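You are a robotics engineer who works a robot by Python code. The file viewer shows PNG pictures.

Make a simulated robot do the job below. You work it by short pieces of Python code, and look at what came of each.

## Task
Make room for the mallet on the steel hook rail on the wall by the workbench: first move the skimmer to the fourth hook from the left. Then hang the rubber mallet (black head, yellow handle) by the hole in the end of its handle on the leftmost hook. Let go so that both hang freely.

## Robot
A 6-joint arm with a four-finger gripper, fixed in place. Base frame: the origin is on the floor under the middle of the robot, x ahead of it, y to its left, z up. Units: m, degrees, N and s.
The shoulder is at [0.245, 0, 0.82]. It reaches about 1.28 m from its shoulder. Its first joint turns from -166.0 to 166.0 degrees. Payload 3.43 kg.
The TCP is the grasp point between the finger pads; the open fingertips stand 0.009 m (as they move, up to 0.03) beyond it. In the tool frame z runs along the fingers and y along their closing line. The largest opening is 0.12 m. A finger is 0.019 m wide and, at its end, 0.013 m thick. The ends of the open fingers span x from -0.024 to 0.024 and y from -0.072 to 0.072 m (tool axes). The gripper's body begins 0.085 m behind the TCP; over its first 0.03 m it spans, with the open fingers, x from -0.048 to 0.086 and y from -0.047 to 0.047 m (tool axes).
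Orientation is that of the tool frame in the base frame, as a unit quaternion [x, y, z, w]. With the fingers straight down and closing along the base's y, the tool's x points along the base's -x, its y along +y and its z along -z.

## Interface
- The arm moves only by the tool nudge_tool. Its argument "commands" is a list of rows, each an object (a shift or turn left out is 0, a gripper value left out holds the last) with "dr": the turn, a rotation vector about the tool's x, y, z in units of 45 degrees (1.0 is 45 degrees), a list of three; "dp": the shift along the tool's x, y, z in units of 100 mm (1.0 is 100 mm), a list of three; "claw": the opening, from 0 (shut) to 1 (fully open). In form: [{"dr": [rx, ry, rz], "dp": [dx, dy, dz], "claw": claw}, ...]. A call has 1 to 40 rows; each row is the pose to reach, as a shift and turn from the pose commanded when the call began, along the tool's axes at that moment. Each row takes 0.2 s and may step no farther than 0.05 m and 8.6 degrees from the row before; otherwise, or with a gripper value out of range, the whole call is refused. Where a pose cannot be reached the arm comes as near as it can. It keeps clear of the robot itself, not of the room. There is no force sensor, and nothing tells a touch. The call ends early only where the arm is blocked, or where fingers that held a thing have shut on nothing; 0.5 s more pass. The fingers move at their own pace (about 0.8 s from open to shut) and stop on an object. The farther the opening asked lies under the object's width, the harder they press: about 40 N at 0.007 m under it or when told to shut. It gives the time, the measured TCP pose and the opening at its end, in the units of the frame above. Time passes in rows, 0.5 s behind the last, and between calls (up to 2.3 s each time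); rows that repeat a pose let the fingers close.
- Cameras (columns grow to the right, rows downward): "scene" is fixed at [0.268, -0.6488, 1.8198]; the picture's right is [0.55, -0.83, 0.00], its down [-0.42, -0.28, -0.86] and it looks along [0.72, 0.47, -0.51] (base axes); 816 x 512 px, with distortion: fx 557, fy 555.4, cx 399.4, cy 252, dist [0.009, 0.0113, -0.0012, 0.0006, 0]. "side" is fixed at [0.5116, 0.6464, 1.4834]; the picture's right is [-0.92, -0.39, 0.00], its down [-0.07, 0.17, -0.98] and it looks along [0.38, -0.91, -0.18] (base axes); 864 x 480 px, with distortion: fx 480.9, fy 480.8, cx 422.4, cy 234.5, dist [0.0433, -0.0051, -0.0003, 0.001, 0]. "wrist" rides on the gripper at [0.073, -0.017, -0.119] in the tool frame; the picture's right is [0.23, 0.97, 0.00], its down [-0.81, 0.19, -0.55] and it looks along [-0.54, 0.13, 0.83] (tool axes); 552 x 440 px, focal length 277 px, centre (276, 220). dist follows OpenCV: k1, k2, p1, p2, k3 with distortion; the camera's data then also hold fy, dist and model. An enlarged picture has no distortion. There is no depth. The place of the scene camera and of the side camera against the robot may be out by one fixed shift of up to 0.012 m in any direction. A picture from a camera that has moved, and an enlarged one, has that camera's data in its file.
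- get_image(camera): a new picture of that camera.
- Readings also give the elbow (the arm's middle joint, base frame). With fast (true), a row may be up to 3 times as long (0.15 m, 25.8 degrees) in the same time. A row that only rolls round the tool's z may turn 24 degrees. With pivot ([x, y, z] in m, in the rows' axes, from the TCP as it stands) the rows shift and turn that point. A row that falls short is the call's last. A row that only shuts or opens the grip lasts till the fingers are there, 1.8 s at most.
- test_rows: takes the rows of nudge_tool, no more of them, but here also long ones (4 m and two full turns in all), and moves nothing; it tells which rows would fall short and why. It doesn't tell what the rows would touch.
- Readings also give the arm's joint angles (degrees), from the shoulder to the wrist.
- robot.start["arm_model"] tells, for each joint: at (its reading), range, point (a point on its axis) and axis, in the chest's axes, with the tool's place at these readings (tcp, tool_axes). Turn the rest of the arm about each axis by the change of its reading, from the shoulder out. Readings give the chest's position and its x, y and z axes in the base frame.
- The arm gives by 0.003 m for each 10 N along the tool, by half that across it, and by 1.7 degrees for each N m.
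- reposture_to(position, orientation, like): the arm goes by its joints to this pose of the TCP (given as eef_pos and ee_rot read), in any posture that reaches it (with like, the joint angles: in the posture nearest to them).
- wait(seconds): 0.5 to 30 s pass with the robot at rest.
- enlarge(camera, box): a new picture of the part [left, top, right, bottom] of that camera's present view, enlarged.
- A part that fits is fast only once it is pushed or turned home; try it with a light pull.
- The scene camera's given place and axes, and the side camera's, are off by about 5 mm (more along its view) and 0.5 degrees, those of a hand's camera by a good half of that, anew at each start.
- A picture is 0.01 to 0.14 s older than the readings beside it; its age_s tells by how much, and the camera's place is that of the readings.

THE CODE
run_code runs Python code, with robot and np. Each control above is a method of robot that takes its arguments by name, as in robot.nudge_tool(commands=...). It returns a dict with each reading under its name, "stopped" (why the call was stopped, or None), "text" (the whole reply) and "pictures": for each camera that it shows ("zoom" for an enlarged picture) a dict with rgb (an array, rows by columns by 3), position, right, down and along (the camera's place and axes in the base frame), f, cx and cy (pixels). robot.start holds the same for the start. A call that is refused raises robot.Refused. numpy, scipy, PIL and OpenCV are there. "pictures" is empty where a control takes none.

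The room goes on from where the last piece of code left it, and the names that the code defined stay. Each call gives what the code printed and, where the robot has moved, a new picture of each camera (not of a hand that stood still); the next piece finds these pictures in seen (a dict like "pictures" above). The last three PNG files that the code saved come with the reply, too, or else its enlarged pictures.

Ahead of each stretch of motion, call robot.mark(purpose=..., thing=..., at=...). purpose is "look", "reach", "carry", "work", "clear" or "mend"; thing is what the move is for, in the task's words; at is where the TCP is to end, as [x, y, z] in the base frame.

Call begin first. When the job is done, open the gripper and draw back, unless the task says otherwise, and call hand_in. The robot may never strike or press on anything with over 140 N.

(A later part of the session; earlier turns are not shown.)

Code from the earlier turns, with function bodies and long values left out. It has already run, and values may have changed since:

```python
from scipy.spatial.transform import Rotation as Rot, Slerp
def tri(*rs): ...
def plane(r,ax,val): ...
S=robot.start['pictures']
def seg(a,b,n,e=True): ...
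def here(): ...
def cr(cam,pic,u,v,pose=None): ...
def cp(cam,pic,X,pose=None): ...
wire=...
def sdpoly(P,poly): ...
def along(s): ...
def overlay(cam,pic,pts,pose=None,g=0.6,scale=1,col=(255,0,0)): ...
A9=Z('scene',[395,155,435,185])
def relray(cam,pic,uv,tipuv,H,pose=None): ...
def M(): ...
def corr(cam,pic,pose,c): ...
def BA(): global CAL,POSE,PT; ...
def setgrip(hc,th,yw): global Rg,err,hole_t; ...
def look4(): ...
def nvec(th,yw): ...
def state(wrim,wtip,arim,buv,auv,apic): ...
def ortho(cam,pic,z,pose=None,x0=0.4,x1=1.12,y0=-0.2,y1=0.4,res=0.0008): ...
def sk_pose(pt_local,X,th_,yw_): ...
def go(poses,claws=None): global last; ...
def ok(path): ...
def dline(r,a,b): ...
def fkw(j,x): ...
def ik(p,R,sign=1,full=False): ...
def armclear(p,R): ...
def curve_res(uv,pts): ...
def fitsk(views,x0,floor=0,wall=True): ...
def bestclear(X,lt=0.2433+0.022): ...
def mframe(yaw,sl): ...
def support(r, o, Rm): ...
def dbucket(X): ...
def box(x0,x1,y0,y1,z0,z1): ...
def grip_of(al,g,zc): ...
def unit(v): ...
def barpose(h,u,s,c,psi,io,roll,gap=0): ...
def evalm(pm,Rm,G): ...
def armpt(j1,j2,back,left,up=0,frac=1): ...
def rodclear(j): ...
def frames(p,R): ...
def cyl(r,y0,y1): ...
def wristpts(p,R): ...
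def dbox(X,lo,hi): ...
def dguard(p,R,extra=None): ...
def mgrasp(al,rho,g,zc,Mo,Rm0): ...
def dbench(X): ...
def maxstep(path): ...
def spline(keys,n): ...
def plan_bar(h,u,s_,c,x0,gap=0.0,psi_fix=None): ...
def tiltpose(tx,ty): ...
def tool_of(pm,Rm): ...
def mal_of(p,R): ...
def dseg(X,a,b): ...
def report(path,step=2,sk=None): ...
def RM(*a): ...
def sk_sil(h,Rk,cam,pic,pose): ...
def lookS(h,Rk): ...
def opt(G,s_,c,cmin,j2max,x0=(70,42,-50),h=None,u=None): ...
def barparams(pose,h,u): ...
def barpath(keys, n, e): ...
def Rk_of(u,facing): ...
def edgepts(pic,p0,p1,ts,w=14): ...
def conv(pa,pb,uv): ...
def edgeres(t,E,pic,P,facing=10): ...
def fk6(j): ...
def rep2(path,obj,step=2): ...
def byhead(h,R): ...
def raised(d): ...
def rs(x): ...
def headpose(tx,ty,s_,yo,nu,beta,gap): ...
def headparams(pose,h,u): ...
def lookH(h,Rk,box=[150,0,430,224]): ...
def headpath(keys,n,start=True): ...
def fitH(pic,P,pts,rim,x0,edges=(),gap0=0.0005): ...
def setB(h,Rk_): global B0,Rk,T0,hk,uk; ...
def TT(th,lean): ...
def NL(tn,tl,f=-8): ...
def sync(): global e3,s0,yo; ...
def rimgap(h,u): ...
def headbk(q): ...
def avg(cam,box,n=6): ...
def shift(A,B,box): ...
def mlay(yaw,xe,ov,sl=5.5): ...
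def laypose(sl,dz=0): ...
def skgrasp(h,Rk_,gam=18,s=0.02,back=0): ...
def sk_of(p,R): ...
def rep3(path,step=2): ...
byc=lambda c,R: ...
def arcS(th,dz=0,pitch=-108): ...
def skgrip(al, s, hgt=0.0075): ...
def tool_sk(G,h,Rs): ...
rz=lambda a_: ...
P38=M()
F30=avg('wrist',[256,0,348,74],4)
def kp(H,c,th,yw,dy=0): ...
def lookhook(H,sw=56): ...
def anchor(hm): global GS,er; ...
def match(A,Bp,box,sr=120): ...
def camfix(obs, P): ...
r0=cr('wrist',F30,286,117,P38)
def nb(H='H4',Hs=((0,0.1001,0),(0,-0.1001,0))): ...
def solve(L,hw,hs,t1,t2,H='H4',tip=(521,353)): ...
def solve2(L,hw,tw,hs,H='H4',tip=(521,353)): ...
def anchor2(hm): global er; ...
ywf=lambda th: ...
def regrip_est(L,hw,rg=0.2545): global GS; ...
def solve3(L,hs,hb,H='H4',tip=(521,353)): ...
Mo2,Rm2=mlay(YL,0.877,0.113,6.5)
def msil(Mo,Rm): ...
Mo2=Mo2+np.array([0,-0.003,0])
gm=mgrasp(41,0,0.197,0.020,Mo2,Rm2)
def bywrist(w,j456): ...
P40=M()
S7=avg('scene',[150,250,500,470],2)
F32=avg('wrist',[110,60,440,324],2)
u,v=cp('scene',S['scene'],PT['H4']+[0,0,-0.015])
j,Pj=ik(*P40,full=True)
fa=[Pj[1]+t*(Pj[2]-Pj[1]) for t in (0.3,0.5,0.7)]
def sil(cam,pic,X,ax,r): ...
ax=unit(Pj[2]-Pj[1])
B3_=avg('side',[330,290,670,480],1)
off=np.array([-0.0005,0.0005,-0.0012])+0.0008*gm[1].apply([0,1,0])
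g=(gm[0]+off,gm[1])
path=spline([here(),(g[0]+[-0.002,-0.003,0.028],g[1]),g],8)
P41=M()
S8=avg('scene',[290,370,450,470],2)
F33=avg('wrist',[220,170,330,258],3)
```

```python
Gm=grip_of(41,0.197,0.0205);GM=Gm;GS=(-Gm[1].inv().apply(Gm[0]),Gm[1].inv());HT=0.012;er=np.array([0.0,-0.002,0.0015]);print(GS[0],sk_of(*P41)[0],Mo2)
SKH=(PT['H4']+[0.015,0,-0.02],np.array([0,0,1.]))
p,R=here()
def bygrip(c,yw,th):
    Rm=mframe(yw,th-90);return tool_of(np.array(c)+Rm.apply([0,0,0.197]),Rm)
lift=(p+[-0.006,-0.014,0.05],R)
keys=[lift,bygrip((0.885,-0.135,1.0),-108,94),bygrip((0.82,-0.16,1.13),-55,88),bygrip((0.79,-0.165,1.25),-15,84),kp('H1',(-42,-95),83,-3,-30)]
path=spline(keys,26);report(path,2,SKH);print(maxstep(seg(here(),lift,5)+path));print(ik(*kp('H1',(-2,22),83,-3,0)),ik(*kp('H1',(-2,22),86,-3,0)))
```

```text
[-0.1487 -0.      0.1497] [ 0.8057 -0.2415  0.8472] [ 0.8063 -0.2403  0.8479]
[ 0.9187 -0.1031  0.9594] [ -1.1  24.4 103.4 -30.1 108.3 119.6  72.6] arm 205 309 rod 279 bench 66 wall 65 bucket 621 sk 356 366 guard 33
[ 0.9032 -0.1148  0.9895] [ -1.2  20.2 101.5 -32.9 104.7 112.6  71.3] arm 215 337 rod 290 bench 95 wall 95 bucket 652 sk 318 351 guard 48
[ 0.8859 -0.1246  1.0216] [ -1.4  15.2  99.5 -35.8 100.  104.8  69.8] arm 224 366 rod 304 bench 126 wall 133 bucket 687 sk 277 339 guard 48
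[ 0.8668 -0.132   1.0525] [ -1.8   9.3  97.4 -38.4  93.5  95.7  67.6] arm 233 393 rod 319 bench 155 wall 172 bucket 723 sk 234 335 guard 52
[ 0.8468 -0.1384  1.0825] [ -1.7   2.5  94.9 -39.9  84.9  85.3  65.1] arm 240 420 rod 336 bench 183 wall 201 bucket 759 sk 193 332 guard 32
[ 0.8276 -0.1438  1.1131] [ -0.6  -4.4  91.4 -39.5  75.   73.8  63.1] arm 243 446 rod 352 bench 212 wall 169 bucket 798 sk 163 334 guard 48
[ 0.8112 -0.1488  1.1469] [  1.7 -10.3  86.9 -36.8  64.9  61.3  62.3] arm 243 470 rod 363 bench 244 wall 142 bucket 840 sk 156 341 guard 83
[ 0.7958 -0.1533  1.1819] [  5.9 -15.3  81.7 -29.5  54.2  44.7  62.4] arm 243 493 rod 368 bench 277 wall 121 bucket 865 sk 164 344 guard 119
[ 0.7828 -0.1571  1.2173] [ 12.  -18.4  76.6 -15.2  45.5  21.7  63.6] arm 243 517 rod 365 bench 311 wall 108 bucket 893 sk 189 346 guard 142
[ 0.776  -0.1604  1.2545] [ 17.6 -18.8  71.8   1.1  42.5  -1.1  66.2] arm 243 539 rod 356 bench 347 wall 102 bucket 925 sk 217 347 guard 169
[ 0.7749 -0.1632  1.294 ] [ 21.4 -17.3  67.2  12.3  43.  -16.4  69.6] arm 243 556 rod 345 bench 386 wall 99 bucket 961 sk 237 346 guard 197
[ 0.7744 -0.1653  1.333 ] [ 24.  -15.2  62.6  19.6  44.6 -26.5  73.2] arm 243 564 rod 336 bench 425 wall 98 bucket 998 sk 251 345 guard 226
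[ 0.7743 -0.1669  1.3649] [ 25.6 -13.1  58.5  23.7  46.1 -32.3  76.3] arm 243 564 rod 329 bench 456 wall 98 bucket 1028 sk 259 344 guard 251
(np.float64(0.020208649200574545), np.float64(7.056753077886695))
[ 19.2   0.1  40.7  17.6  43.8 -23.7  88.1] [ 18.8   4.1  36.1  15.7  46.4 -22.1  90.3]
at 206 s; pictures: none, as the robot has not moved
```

```python
robot.mark(purpose='carry',thing='rubber mallet',at=list(map(float,kp('H1',(-2,16),84,-3)[0])))
keys=[here(),lift,bygrip((0.885,-0.145,1.0),-108,94),bygrip((0.82,-0.178,1.13),-55,88),bygrip((0.79,-0.17,1.25),-15,84),kp('H1',(-42,-95),84,-3,-30)]
path=spline(keys,30);print(maxstep(path))
if ok(path):
    go(path[:5]);F34=avg('wrist',[220,170,330,258],2);d_=match(F33,F34,(160,280,290,425));print(d_)
    if np.abs(d_[0]).max()<15:
        go(path[5:]);P42=M();h,Rs=sk_of(*P42)
        def zoomat(cam,X,w,n=2):
            W_,H_={'scene':(816,512),'side':(864,480)}[cam];u,v=cp(cam,S[cam],X);hh=w*H_/W_
            return avg(cam,[int(u-w/2),int(v-hh/2),int(u+w/2),int(v+hh/2)],n)
        ref=[h,h+Rs.apply([-0.012,0,0]),h+Rs.apply([0.012,0,0]),h+Rs.apply([0,0,0.012])]
        A20=zoomat('scene',h,70);B20=zoomat('side',h,70);F35=avg('wrist',[220,200,330,288],3)
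        overlay('scene',A20,ref,None,g=0.6,scale=1.4).save('f2.png');overlay('side',B20,ref,None,g=0.6,scale=1.4).save('f3.png');overlay('wrist',F35,ref,P42,g=0.5,scale=2).save('f1.png')
```

```text
(np.float64(0.02301223915347192), np.float64(6.816326153086673))
every row is in reach
stopped None pos [ 0.9242 -0.1024  0.9573] err mm [-0.3367 -0.566   2.1631] rot err [-0.085   0.1828 -0.4178] w 0.0228 [-0.6, 25.9, 0.0, 102.9, -28.7, 110.0, 123.0]
(array([-3.3617,  0.6281]), np.float32(0.61362004))
stopped None pos [ 0.7745 -0.1687  1.3702] err mm [ 0.3482 -1.8001  1.6566] rot err [ 0.073  -0.1819 -0.3406] w 0.0228 [25.5, -12.4, 0.0, 57.5, 22.8, 46.6, -31.3]
at 213 s; pictures: scene, wrist, side, f2.png, f3.png, f1.png
```

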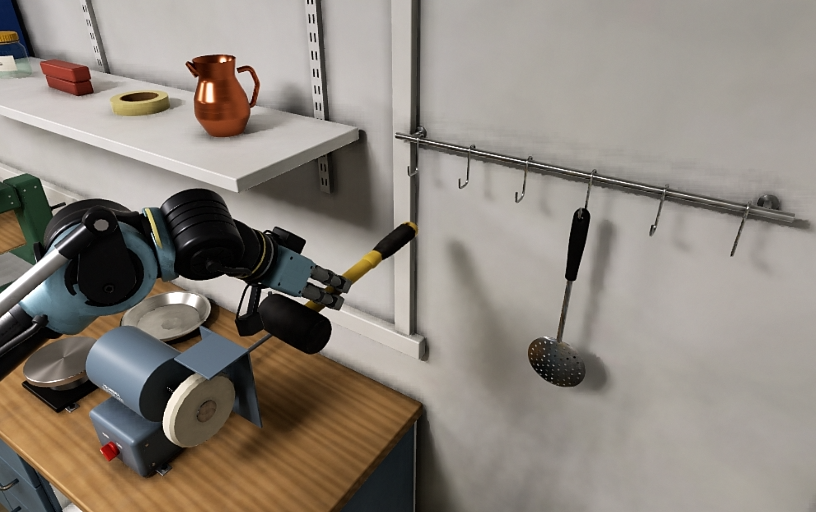

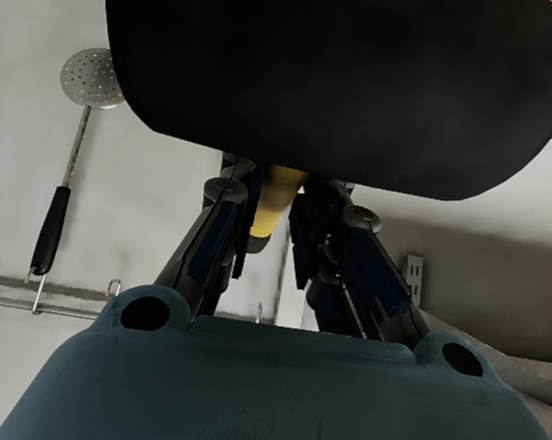

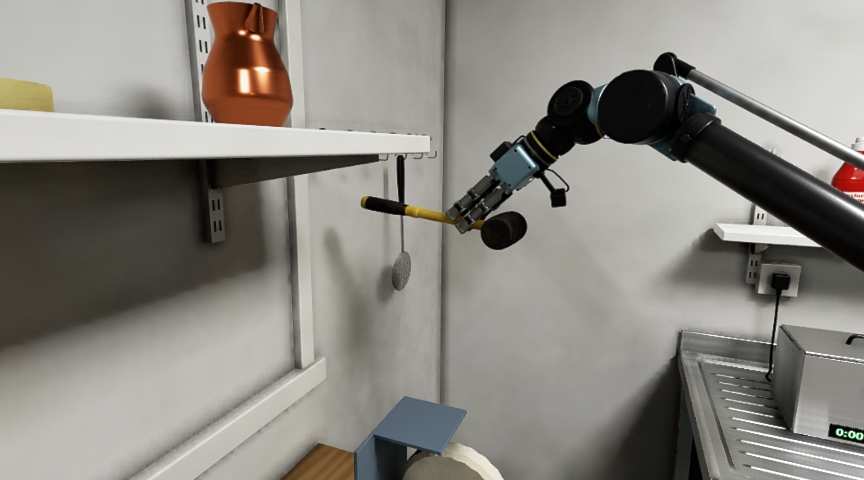

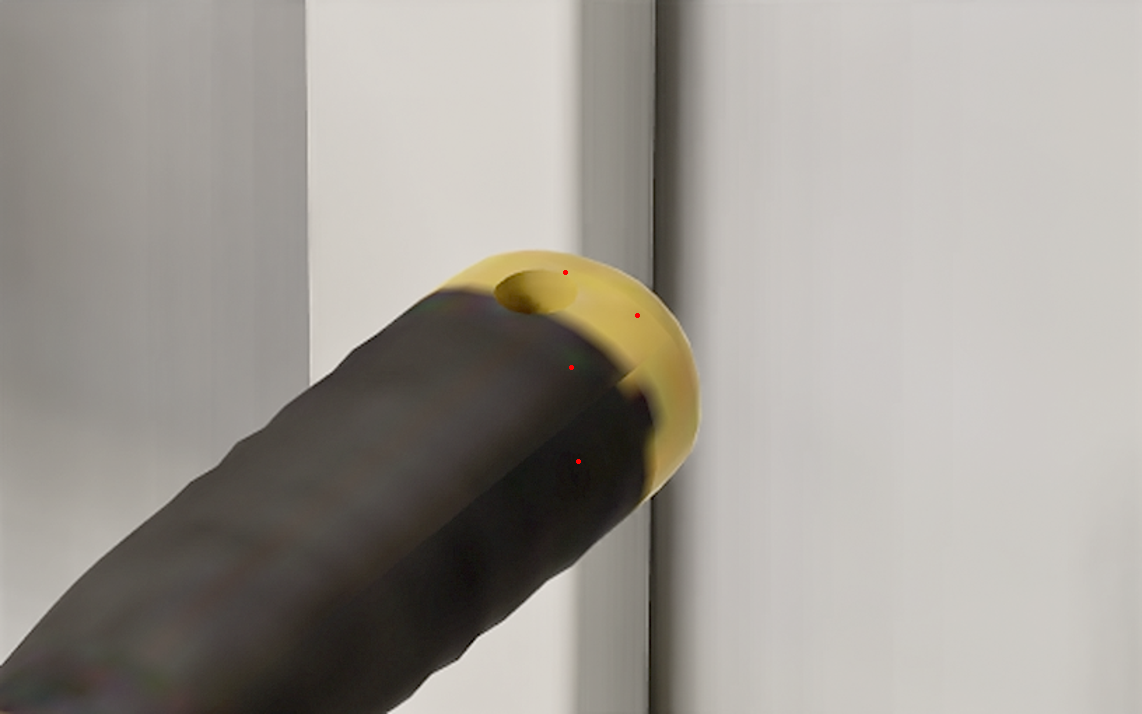

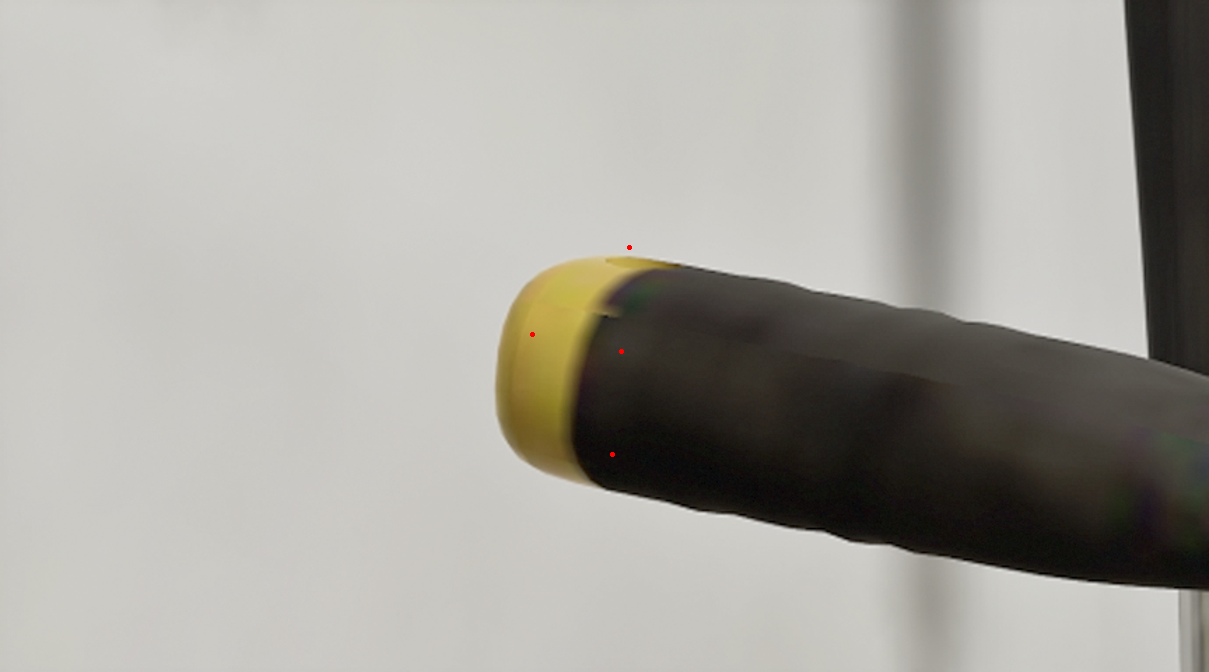

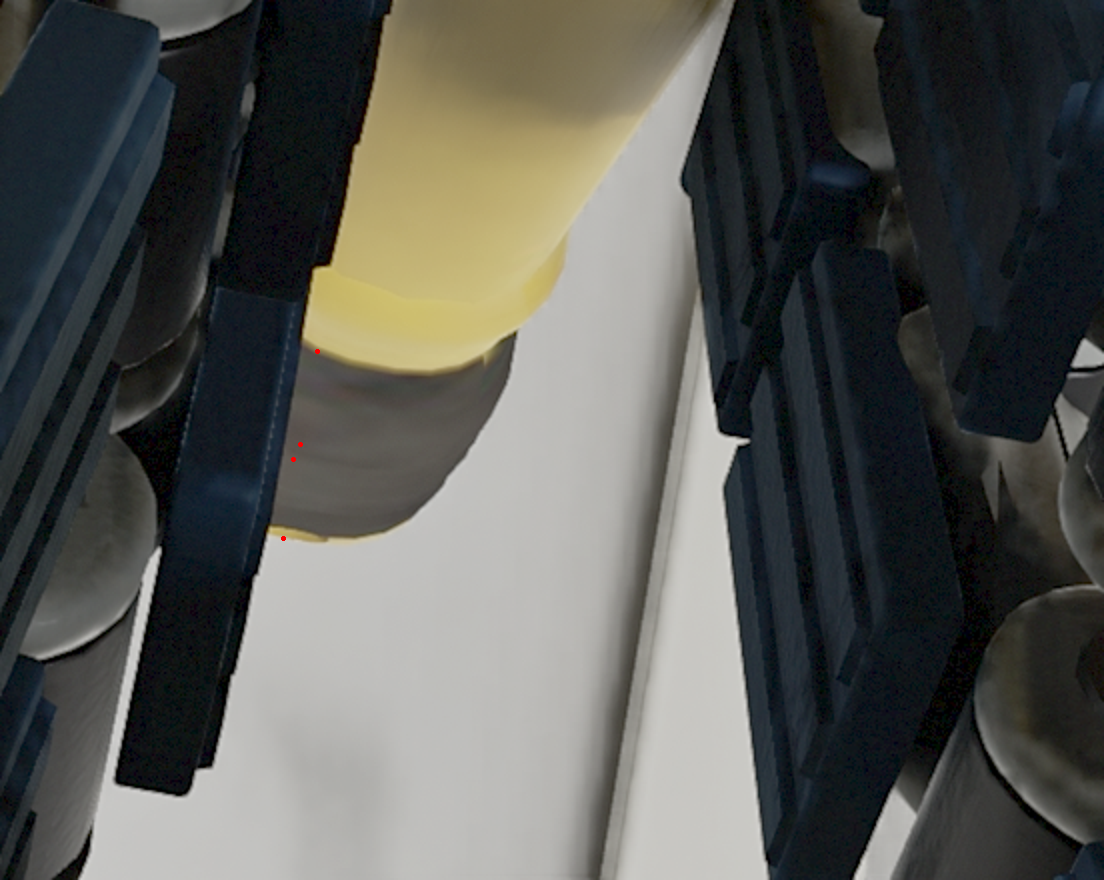

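```python
HT=0.013
X,e_=tri(cr('scene',A20,536/1.4,292/1.4),cr('side',B20,643/1.4,263/1.4));hm=X-Rs.apply([-HT,0,0]);print((hm-h)*1000,e_,cp('wrist',F35,X,P42)*2)
o,d=cr('wrist',F35,294/2,535/2,P42);rgM=(X-o)@d;print('range',rgM)
GS=(P42[1].inv().apply(o+rgM*d-P42[0])-GS[1].apply([-HT,0,0]),GS[1]);print(GS[0]);anchor2(hm)
B21=zoomat('side',h+Rs.apply([0,0,-0.14]),190);overlay('side',B21,[hm+Rs.apply([0,0,z]) for z in (0,-0.06,-0.11,-0.15)]+[hm+Rs.apply([0,0.049,-0.277])],None,g=0.5,scale=1.5).save('f4.png')
def lookM(tag=''):
    P=M();w=avg('wrist',[220,200,330,288],3);a=zoomat('scene',PT['H1']+[0,0,0.006],70)
    h,Rs=sk_of(*P);b=zoomat('side',h+Rs.apply([0,0,-0.2]),150)
    pts=[PT['H1'],h+Rs.apply([-HT,0,0])];sh=[PT['H1']+[0.029,0,z] for z in (0.0,0.02,0.04)]
    print('hole rel tip',(h-PT['H1'])*1000,'euler',Rs.as_euler('ZYZ',degrees=True))
    overlay('wrist',w,pts+sh,P,g=0.5,scale=2).save('f1.png');overlay('scene',a,pts,None,g=0.6,scale=1.25).save('f2.png');overlay('side',b,[h+Rs.apply([0,0.049,-0.277]),h+Rs.apply([0,0,-0.11])],None,g=0.5,scale=1).save('f3.png')
    return dict(w=w,a=a,b=b,P=P)
path=spline([here(),kp('H1',(-36,0),85,-3,-32),kp('H1',(-14,22),85,-3,-31)],10);print(maxstep(path),ik(*path[-1]))
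```

```text
[-2.7457  1.8352 -2.429 ] [0.00011481805001922517, 0.00011481805001970008] [300.7268 528.8497]
range 0.34388986038192493
[-0.1457  0.001   0.1488]
er [ 0.2344 -2.3704  1.4242]
(np.float64(0.016808008151255067), np.float64(0.2041072461205322)) [ 23.7   3.2  37.4  20.7  47.1 -28.9  89.8]
at 213 s; pictures: f4.png
```

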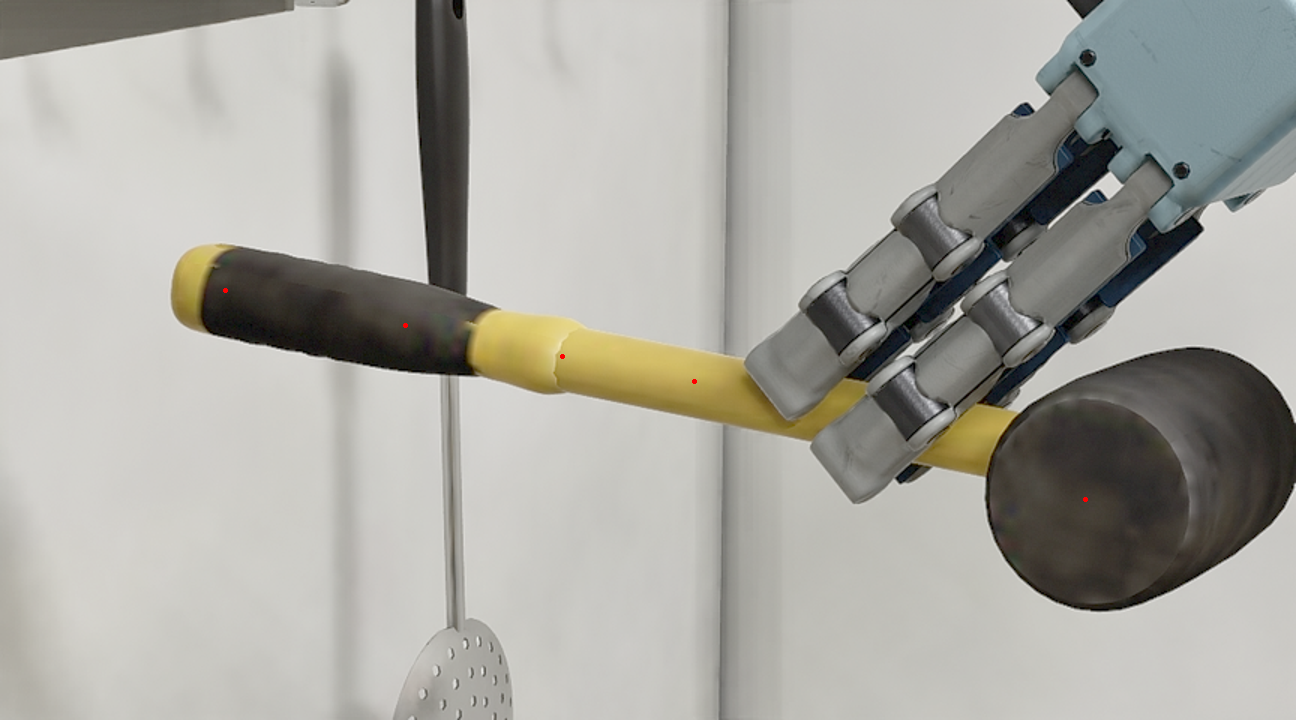

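```python
if ok(path): go(path);M1=lookM()
```

```text
every row is in reach
stopped None pos [ 0.8051 -0.1718  1.4916] err mm [ 0.5159 -3.1287  0.8046] rot err [-0.2399 -0.1502  0.0374] w 0.0228 [24.1, 3.2, 0.0, 37.4, 21.0, 47.0, -29.6]
hole rel tip [-13.7166 -31.6154  21.9665] euler [-2.942  84.8376 -0.2327]
at 215 s; pictures: scene, wrist, side, f1.png, f2.png, f3.png
```

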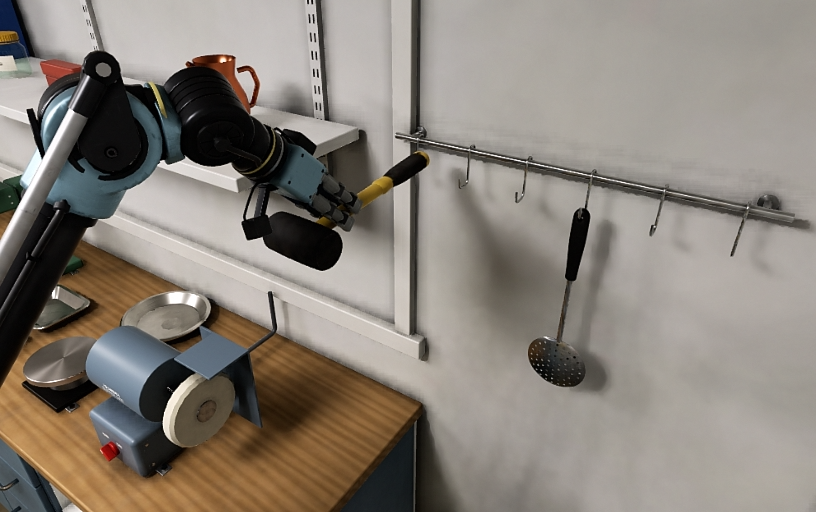

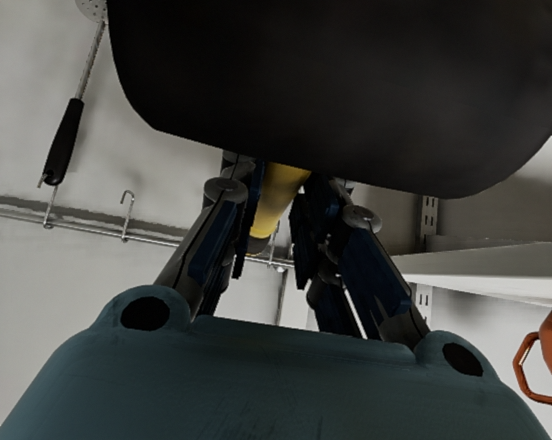

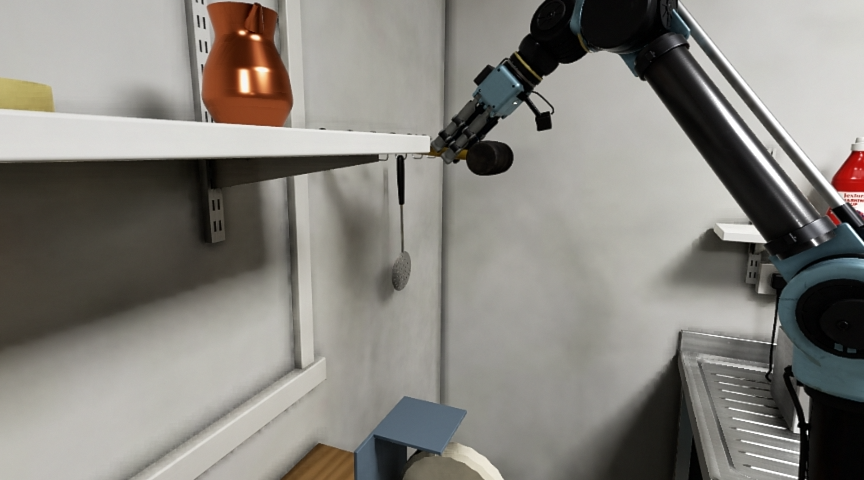

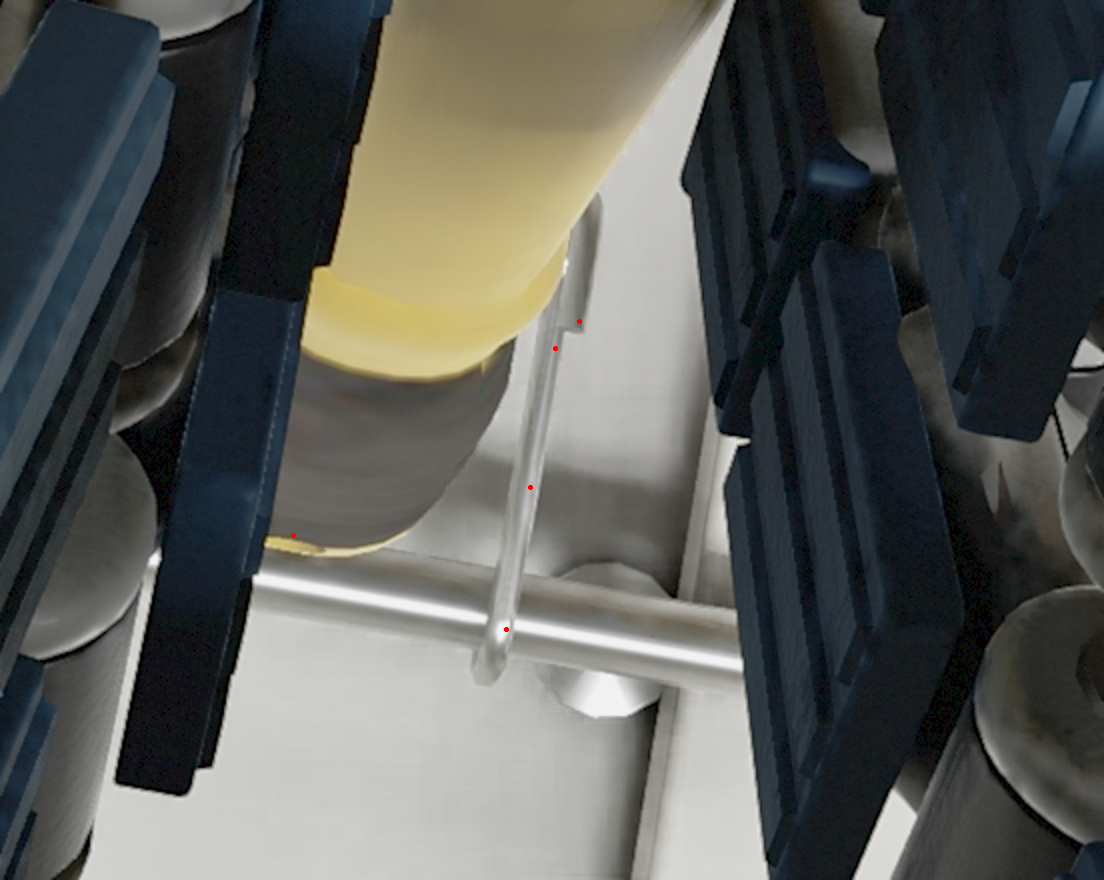

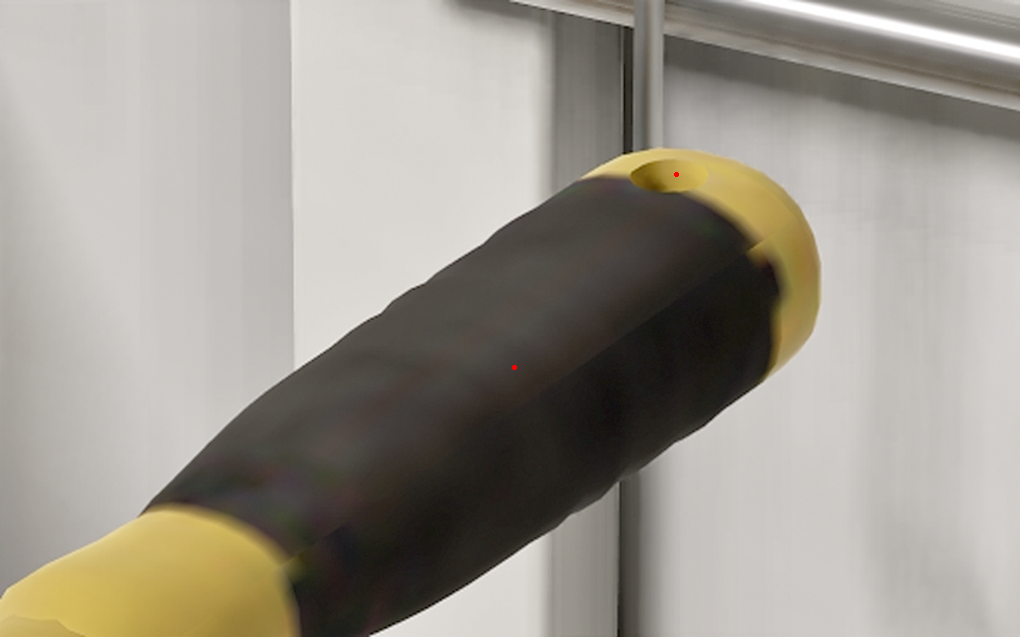

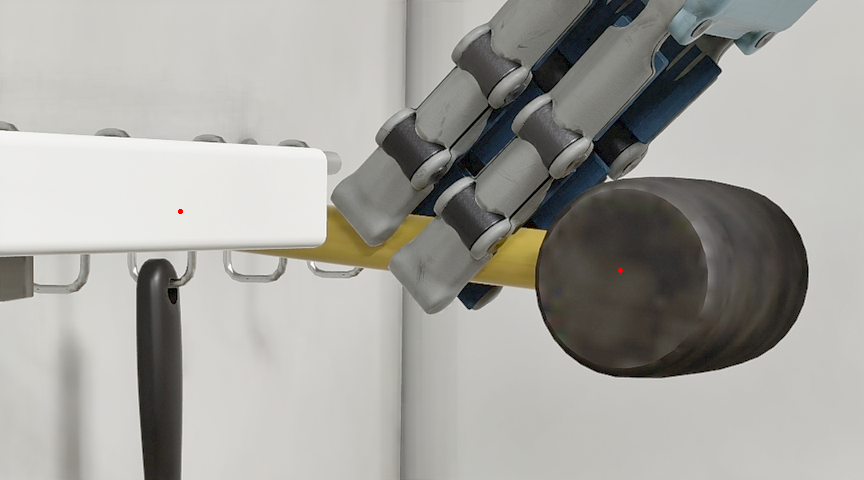

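```python
overlay('scene',A9,[PT['H1']]+[PT['H1']+np.array([w_[0],0,w_[1]])/1000 for w_ in wire[::12]],None,g=0.6,scale=1.25).save('f4.png')
L=M1;h,Rs=sk_of(*L['P'])
rw=relray('wrist',L['w'],(292/2,546/2),(570/2,330/2),'H1',L['P']);X,e_=tri(rw,cr('scene',L['a'],669/1.25,176/1.25));hm=X-Rs.apply([-HT,0,0]);print((hm-PT['H1'])*1000,e_,np.linalg.norm(X-rw[0]))
print(wire[:3],wire[-3:],len(wire))
MP=[np.array([(-12.7,4.55),(12.7,4.55),(11.5,9),(8,12),(0,13),(-8,12),(-11.5,9)]),np.array([(-13.1,-4.55),(13.1,-4.55),(14.5,-50),(-14.5,-50)])]
wt=wire[wire[:,1]<5] if wire[0,1]<1 else wire
def clr(c,th,ws=wire):
    t=np.radians(th);n=np.array([np.cos(t),-np.sin(t)]);u=np.array([np.sin(t),np.cos(t)]);P=np.c_[(ws-c)@n,(ws-c)@u]
    return [sdpoly(P,q).min()-2 for q in MP]
for th in (88,85,80,75,70,65,60):
    row=[]
    for z in (10,6,3,0,-2,-4,-6,-8):
        xs=np.arange(-8,6,0.25);cc=[min(clr(np.array([x,z]),th)) for x in xs];i=np.argmax(cc);row.append('%5.1f/%4.1f'%(xs[i],cc[i]))
    print(th,row)
```

```text
[-13.9638 -30.7261  21.873 ] [0.00015463165948353136, 0.00015463165948368293] 0.34385640507750304
[[ 0.   0. ]
 [ 0.  -0.5]
 [ 0.  -1. ]] [[29.     33.4746]
 [29.     34.2373]
 [29.     35.    ]] 164
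88 [' -0.5/ 2.4', ' -0.2/ 2.3', ' -0.2/ 2.3', '  0.0/ 2.2', '  0.8/ 1.4', '  2.0/ 0.2', '  3.8/-1.5', '  3.0/-3.1']
85 [' -1.0/ 2.4', ' -0.8/ 2.1', ' -0.8/ 2.1', ' -0.5/ 2.1', '  0.0/ 1.6', '  1.5/ 0.5', '  3.2/-1.2', '  2.2/-2.8']
80 [' -2.0/ 2.2', ' -1.8/ 1.9', ' -1.5/ 1.6', ' -1.0/ 1.6', ' -0.5/ 1.5', '  0.2/ 0.9', '  2.2/-0.7', '  1.8/-2.4']
75 [' -3.0/ 2.0', ' -2.5/ 1.5', ' -2.2/ 1.2', ' -1.5/ 1.1', ' -1.0/ 1.1', ' -0.5/ 1.0', '  1.2/-0.1', '  1.0/-1.9']
70 [' -4.2/ 2.0', ' -3.5/ 1.3', ' -3.0/ 0.8', ' -2.0/ 0.5', ' -1.5/ 0.5', ' -0.8/ 0.5', '  0.0/ 0.5', '  0.2/-1.4']
65 [' -5.2/ 1.8', ' -4.5/ 1.0', ' -3.8/ 0.4', ' -2.8/ 0.0', ' -1.8/-0.1', ' -1.0/-0.0', '  0.0/ 0.0', '  0.8/-0.6']
60 [' -6.5/ 1.9', ' -5.5/ 0.8', ' -4.8/-0.1', ' -3.5/-0.5', ' -2.5/-0.6', ' -1.2/-0.6', '  0.0/-0.7', '  1.0/-0.6']
at 215 s; pictures: f4.png
```

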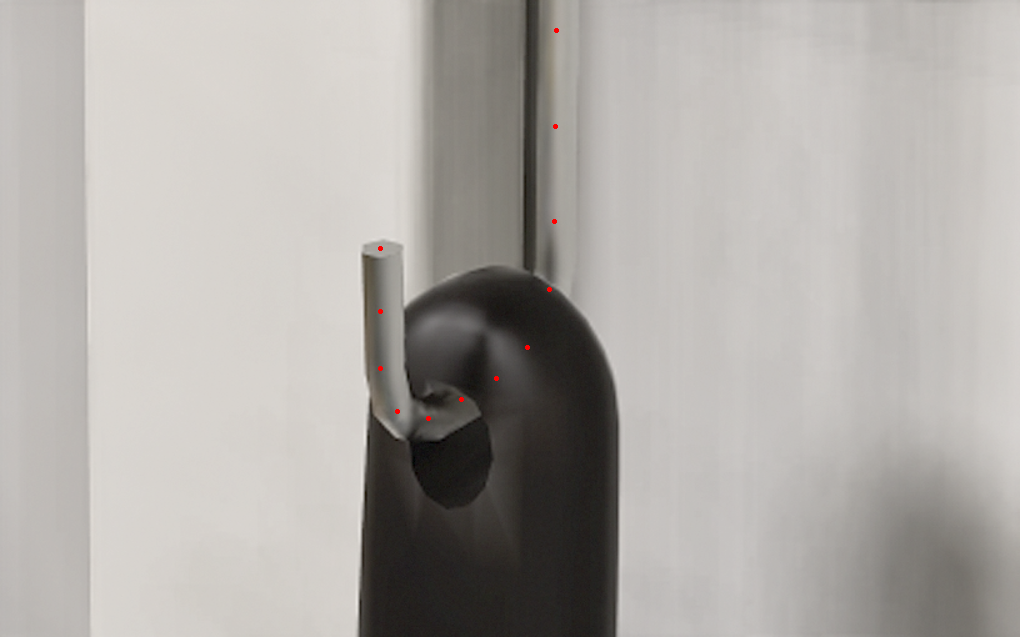

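```python
GS=(GS[0],GS[1]*Rot.from_euler('y',-0.4,degrees=True))
regrip_est(M1,(292,546),0.3439);anchor2(hm)
path=spline([here(),kp('H1',(-4,22),85,-3,-6),kp('H1',(-1.2,17.5),85,-3,0)],8)
go(path);M2=lookM()
```

```text
Traceback (most recent call last):
  File "code143", line 2, in <module>
    regrip_est(M1,(292,546),0.3439);anchor2(hm)
    ~~~~~~~~~~^^^^^^^^^^^^^^^^^^^^^
  File "code130", line 4, in regrip_est
    o,d=cr('wrist',L['w'],hw[0]/2,hw[1]/2,L['P']);GS=(L['P'][1].inv().apply(o+rg*d-L['P'][0])-GS[1].apply([-HT,0,0]),GS[1])
        ~~^^^^^^^^^^^^^^^^^^^^^^^^^^^^^^^^^^^^^^^
  File "code13", line 2, in cr
    def cr(cam,pic,u,v,pose=None): return ray(corr(cam,pic,pose,CAL),u,v)
                                              ~~~~^^^^^^^^^^^^^^^^^^
  File "code22", line 8, in corr
    q['position']=pose[0]+pose[1].apply(MP+d[:3]);m=(pose[1]*Rot.from_rotvec(d[3:])*MR).as_matrix()
                                        ~~^~~~~~
ValueError: setting an array element with a sequence. The requested array has an inhomogeneous shape after 1 dimensions. The detected shape was (2,) + inhomogeneous part.
at 215 s; pictures: none, as the robot has not moved
```

```python
MPOLY=MP
def clr(c,th,ws=wire):
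    t=np.radians(th);n=np.array([np.cos(t),-np.sin(t)]);u=np.array([np.sin(t),np.cos(t)]);P=np.c_[(ws-c)@n,(ws-c)@u]
    return [sdpoly(P,q).min()-2 for q in MPOLY]
MP=np.zeros(3);o0,d0=cr('wrist',F35,294/2,535/2,P42);MP=P42[1].inv().apply(o-o0);print(MP,d0-d)
print(relray('wrist',M1['w'],(292/2,546/2),(570/2,330/2),'H1',M1['P']),rw, cr('wrist',F30,286,117,P38)[0]-r0[0])
```

```text
[ 0.0735 -0.0166 -0.1198] [0. 0. 0.]
(array([ 0.6683, -0.1821,  1.5252]), array([ 0.9985,  0.0046, -0.0542])) (array([ 0.6683, -0.1821,  1.5252]), array([ 0.9985,  0.0046, -0.0542])) [-0.  0.  0.]
at 215 s; pictures: none, as the robot has not moved
```

```python
regrip_est(M1,(292,546),0.3439);anchor2(hm);print(sk_of(*here())[1].as_euler('ZYZ',degrees=True))
path=spline([here(),kp('H1',(-4,22),85,-3,-6),kp('H1',(-1.2,17.5),85,-3,0)],8)
if ok(path): go(path);M2=lookM()
```

```text
er [ 0.0904 -2.0987 -0.0678]
[-3.  84.6  0. ]
every row is in reach
stopped None pos [ 0.8181 -0.1407  1.4904] err mm [ 0.7666 -2.7556  2.5228] rot err [ 0.2053  0.0552 -0.1457] w 0.0228 [19.3, 3.5, 0.0, 37.3, 16.5, 46.0, -22.7]
hole rel tip [-0.5484 -1.1905 19.8538] euler [-3.1632 85.0661  0.2028]
at 217 s; pictures: scene, wrist, side, f1.png, f2.png, f3.png
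```

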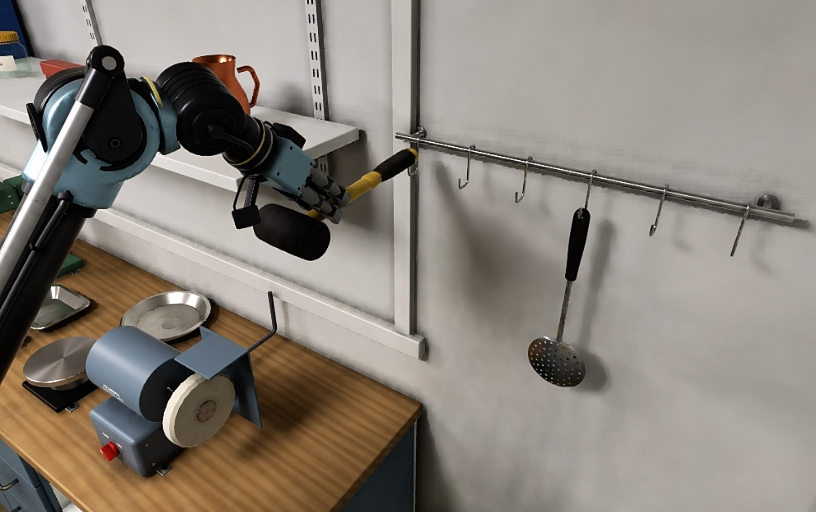

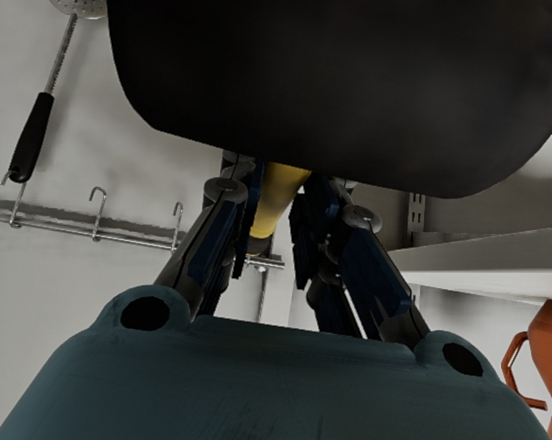

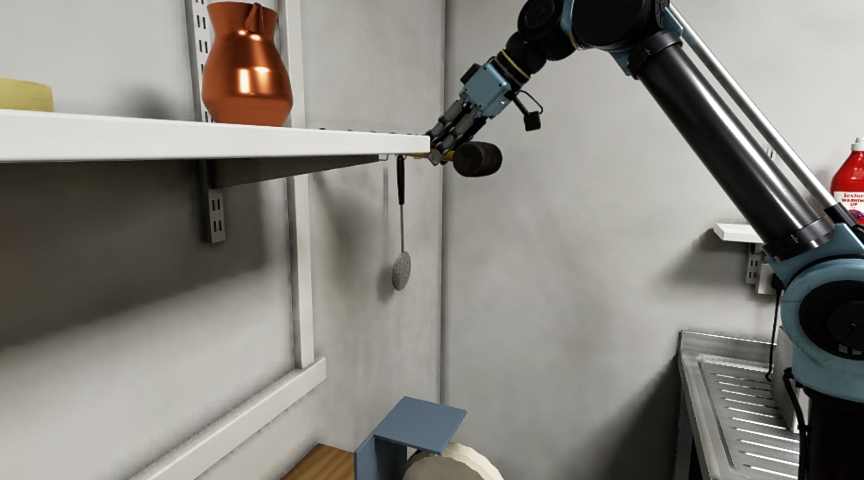

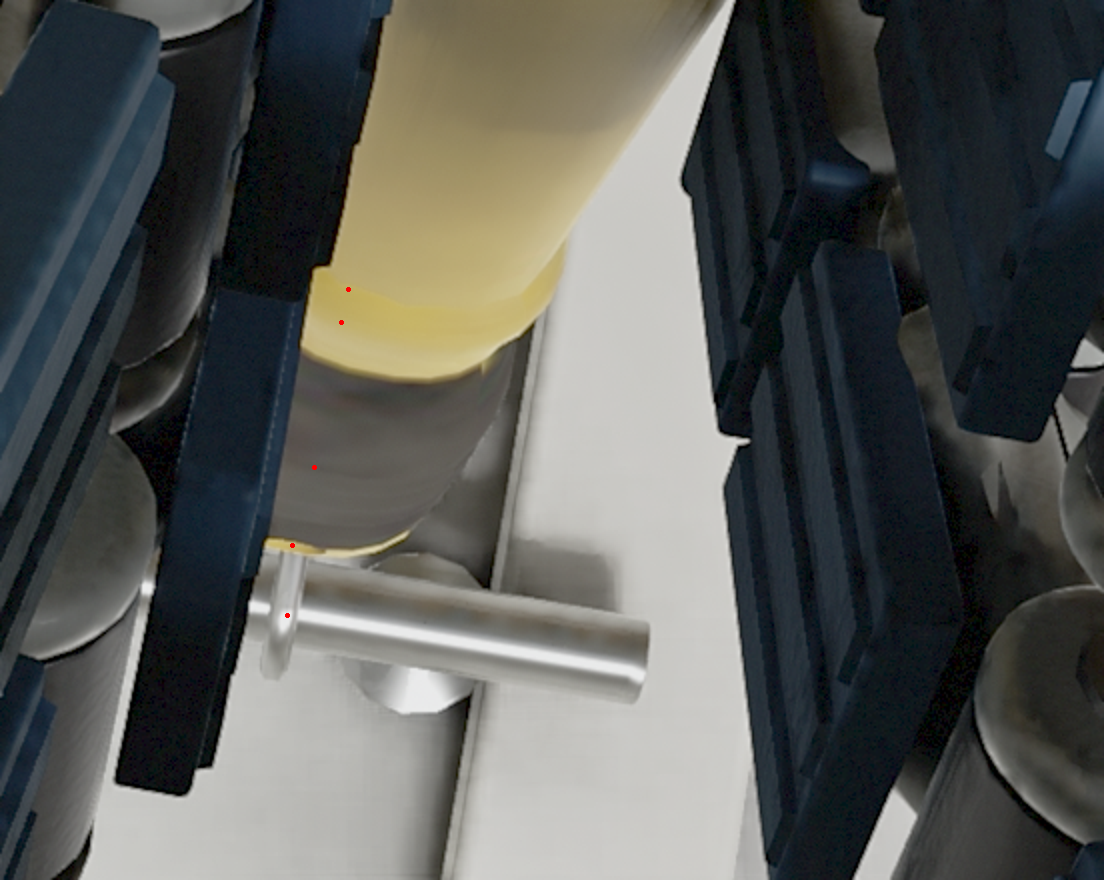

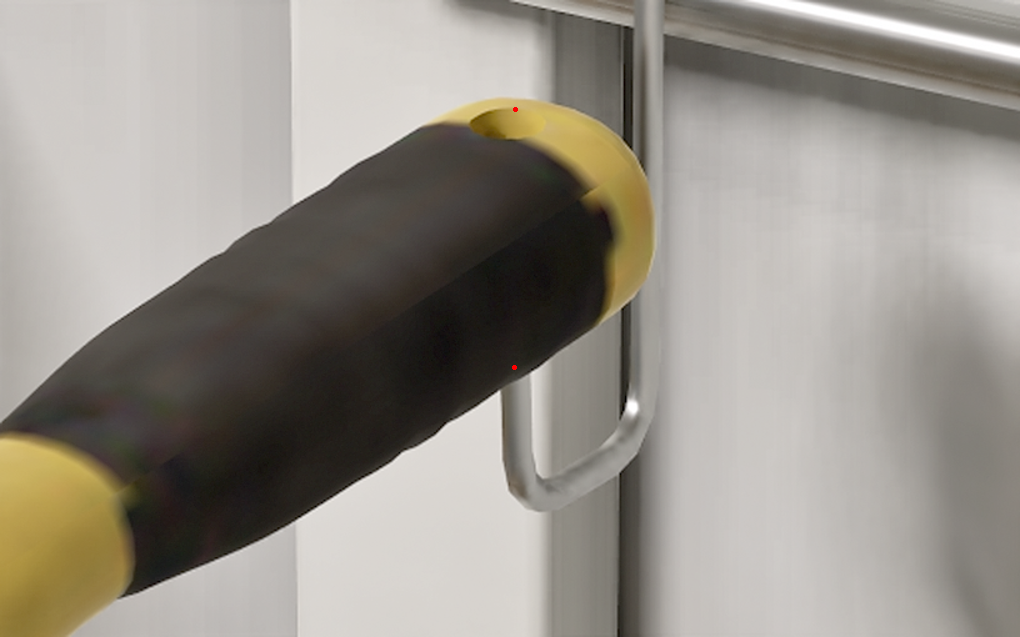

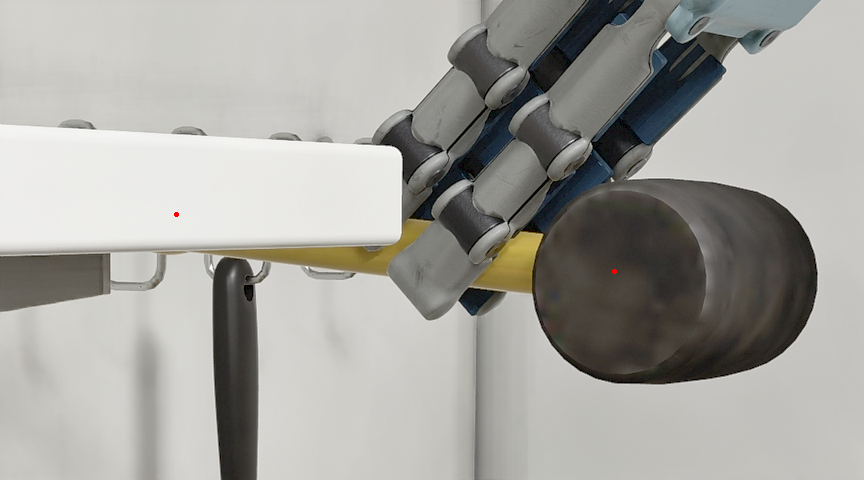

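```python
PT['T1']=plane(relray('wrist',M1['w'],(487/2,685/2),(570/2,330/2),'H1',M1['P']),0,PT['H1'][0]+0.037);print((PT['T1']-PT['H1'])*1000)
def solveM(L,hw,tw,hs,ref='T1'):
    h,Rs=sk_of(*L['P']);rw=relray('wrist',L['w'],np.array(hw)/2,np.array(tw)/2,ref,L['P'])
    X,e_=tri(rw,cr('scene',L['a'],hs[0]/1.25,hs[1]/1.25));hm=X-Rs.apply([-HT,0,0]);print('hole',(hm-PT['H1'])*1000,np.round(np.array(e_)*1000,2),'range',np.linalg.norm(X-rw[0]));return hm
hm=solveM(M2,(292,546),(273,679),(508,124))
# roll of the mallet from the head's edge in the hand camera
w0=robot.get_image(camera='wrist')['pictures']['wrist']
for uv in [(160,132),(300,168),(440,197)]:
    o_,d_=cr('wrist',w0,*uv,M2['P']);h,Rs=sk_of(*M2['P']);o_=Rs.inv().apply(o_-h);d_=Rs.inv().apply(d_);t=((0-o_[0])*d_[0]+(-0.277-o_[2])*d_[2])/(d_[0]**2+d_[2]**2);X=o_+t*d_;print(X,np.hypot(X[0],X[2]+0.277))
```

```text
[37.      0.3583 46.4206]
hole [-1.0426 -0.4125 18.0147] [0.04 0.04] range 0.3434388424371122
[-0.0229 -0.0467 -0.2643] 0.02622220979757979
[-0.0242 -0.0044 -0.264 ] 0.02744023477176992
[-0.0233  0.0435 -0.2642] 0.026628616272120313
at 217 s; pictures: none, as the robot has not moved
```

```python
anchor2(hm)
path=spline([here(),kp('H1',(-1.1,11),85,-3),kp('H1',(-0.9,5),84,-3)],7)
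go(path);M3=lookM()
```

```text
er [ 0.2477 -2.5112  0.4469]
stopped None pos [ 0.8179 -0.14    1.4715] err mm [ 0.3688 -2.4652  0.2741] rot err [ 0.2255 -0.2247 -0.1459] w 0.0228 [19.3, 0.1, 0.0, 41.9, 17.1, 45.0, -23.1]
hole rel tip [-0.8259 -0.5051  5.6032] euler [-3.1713 83.7878  0.2387]
at 219 s; pictures: scene, wrist, side, f1.png, f2.png, f3.png
```

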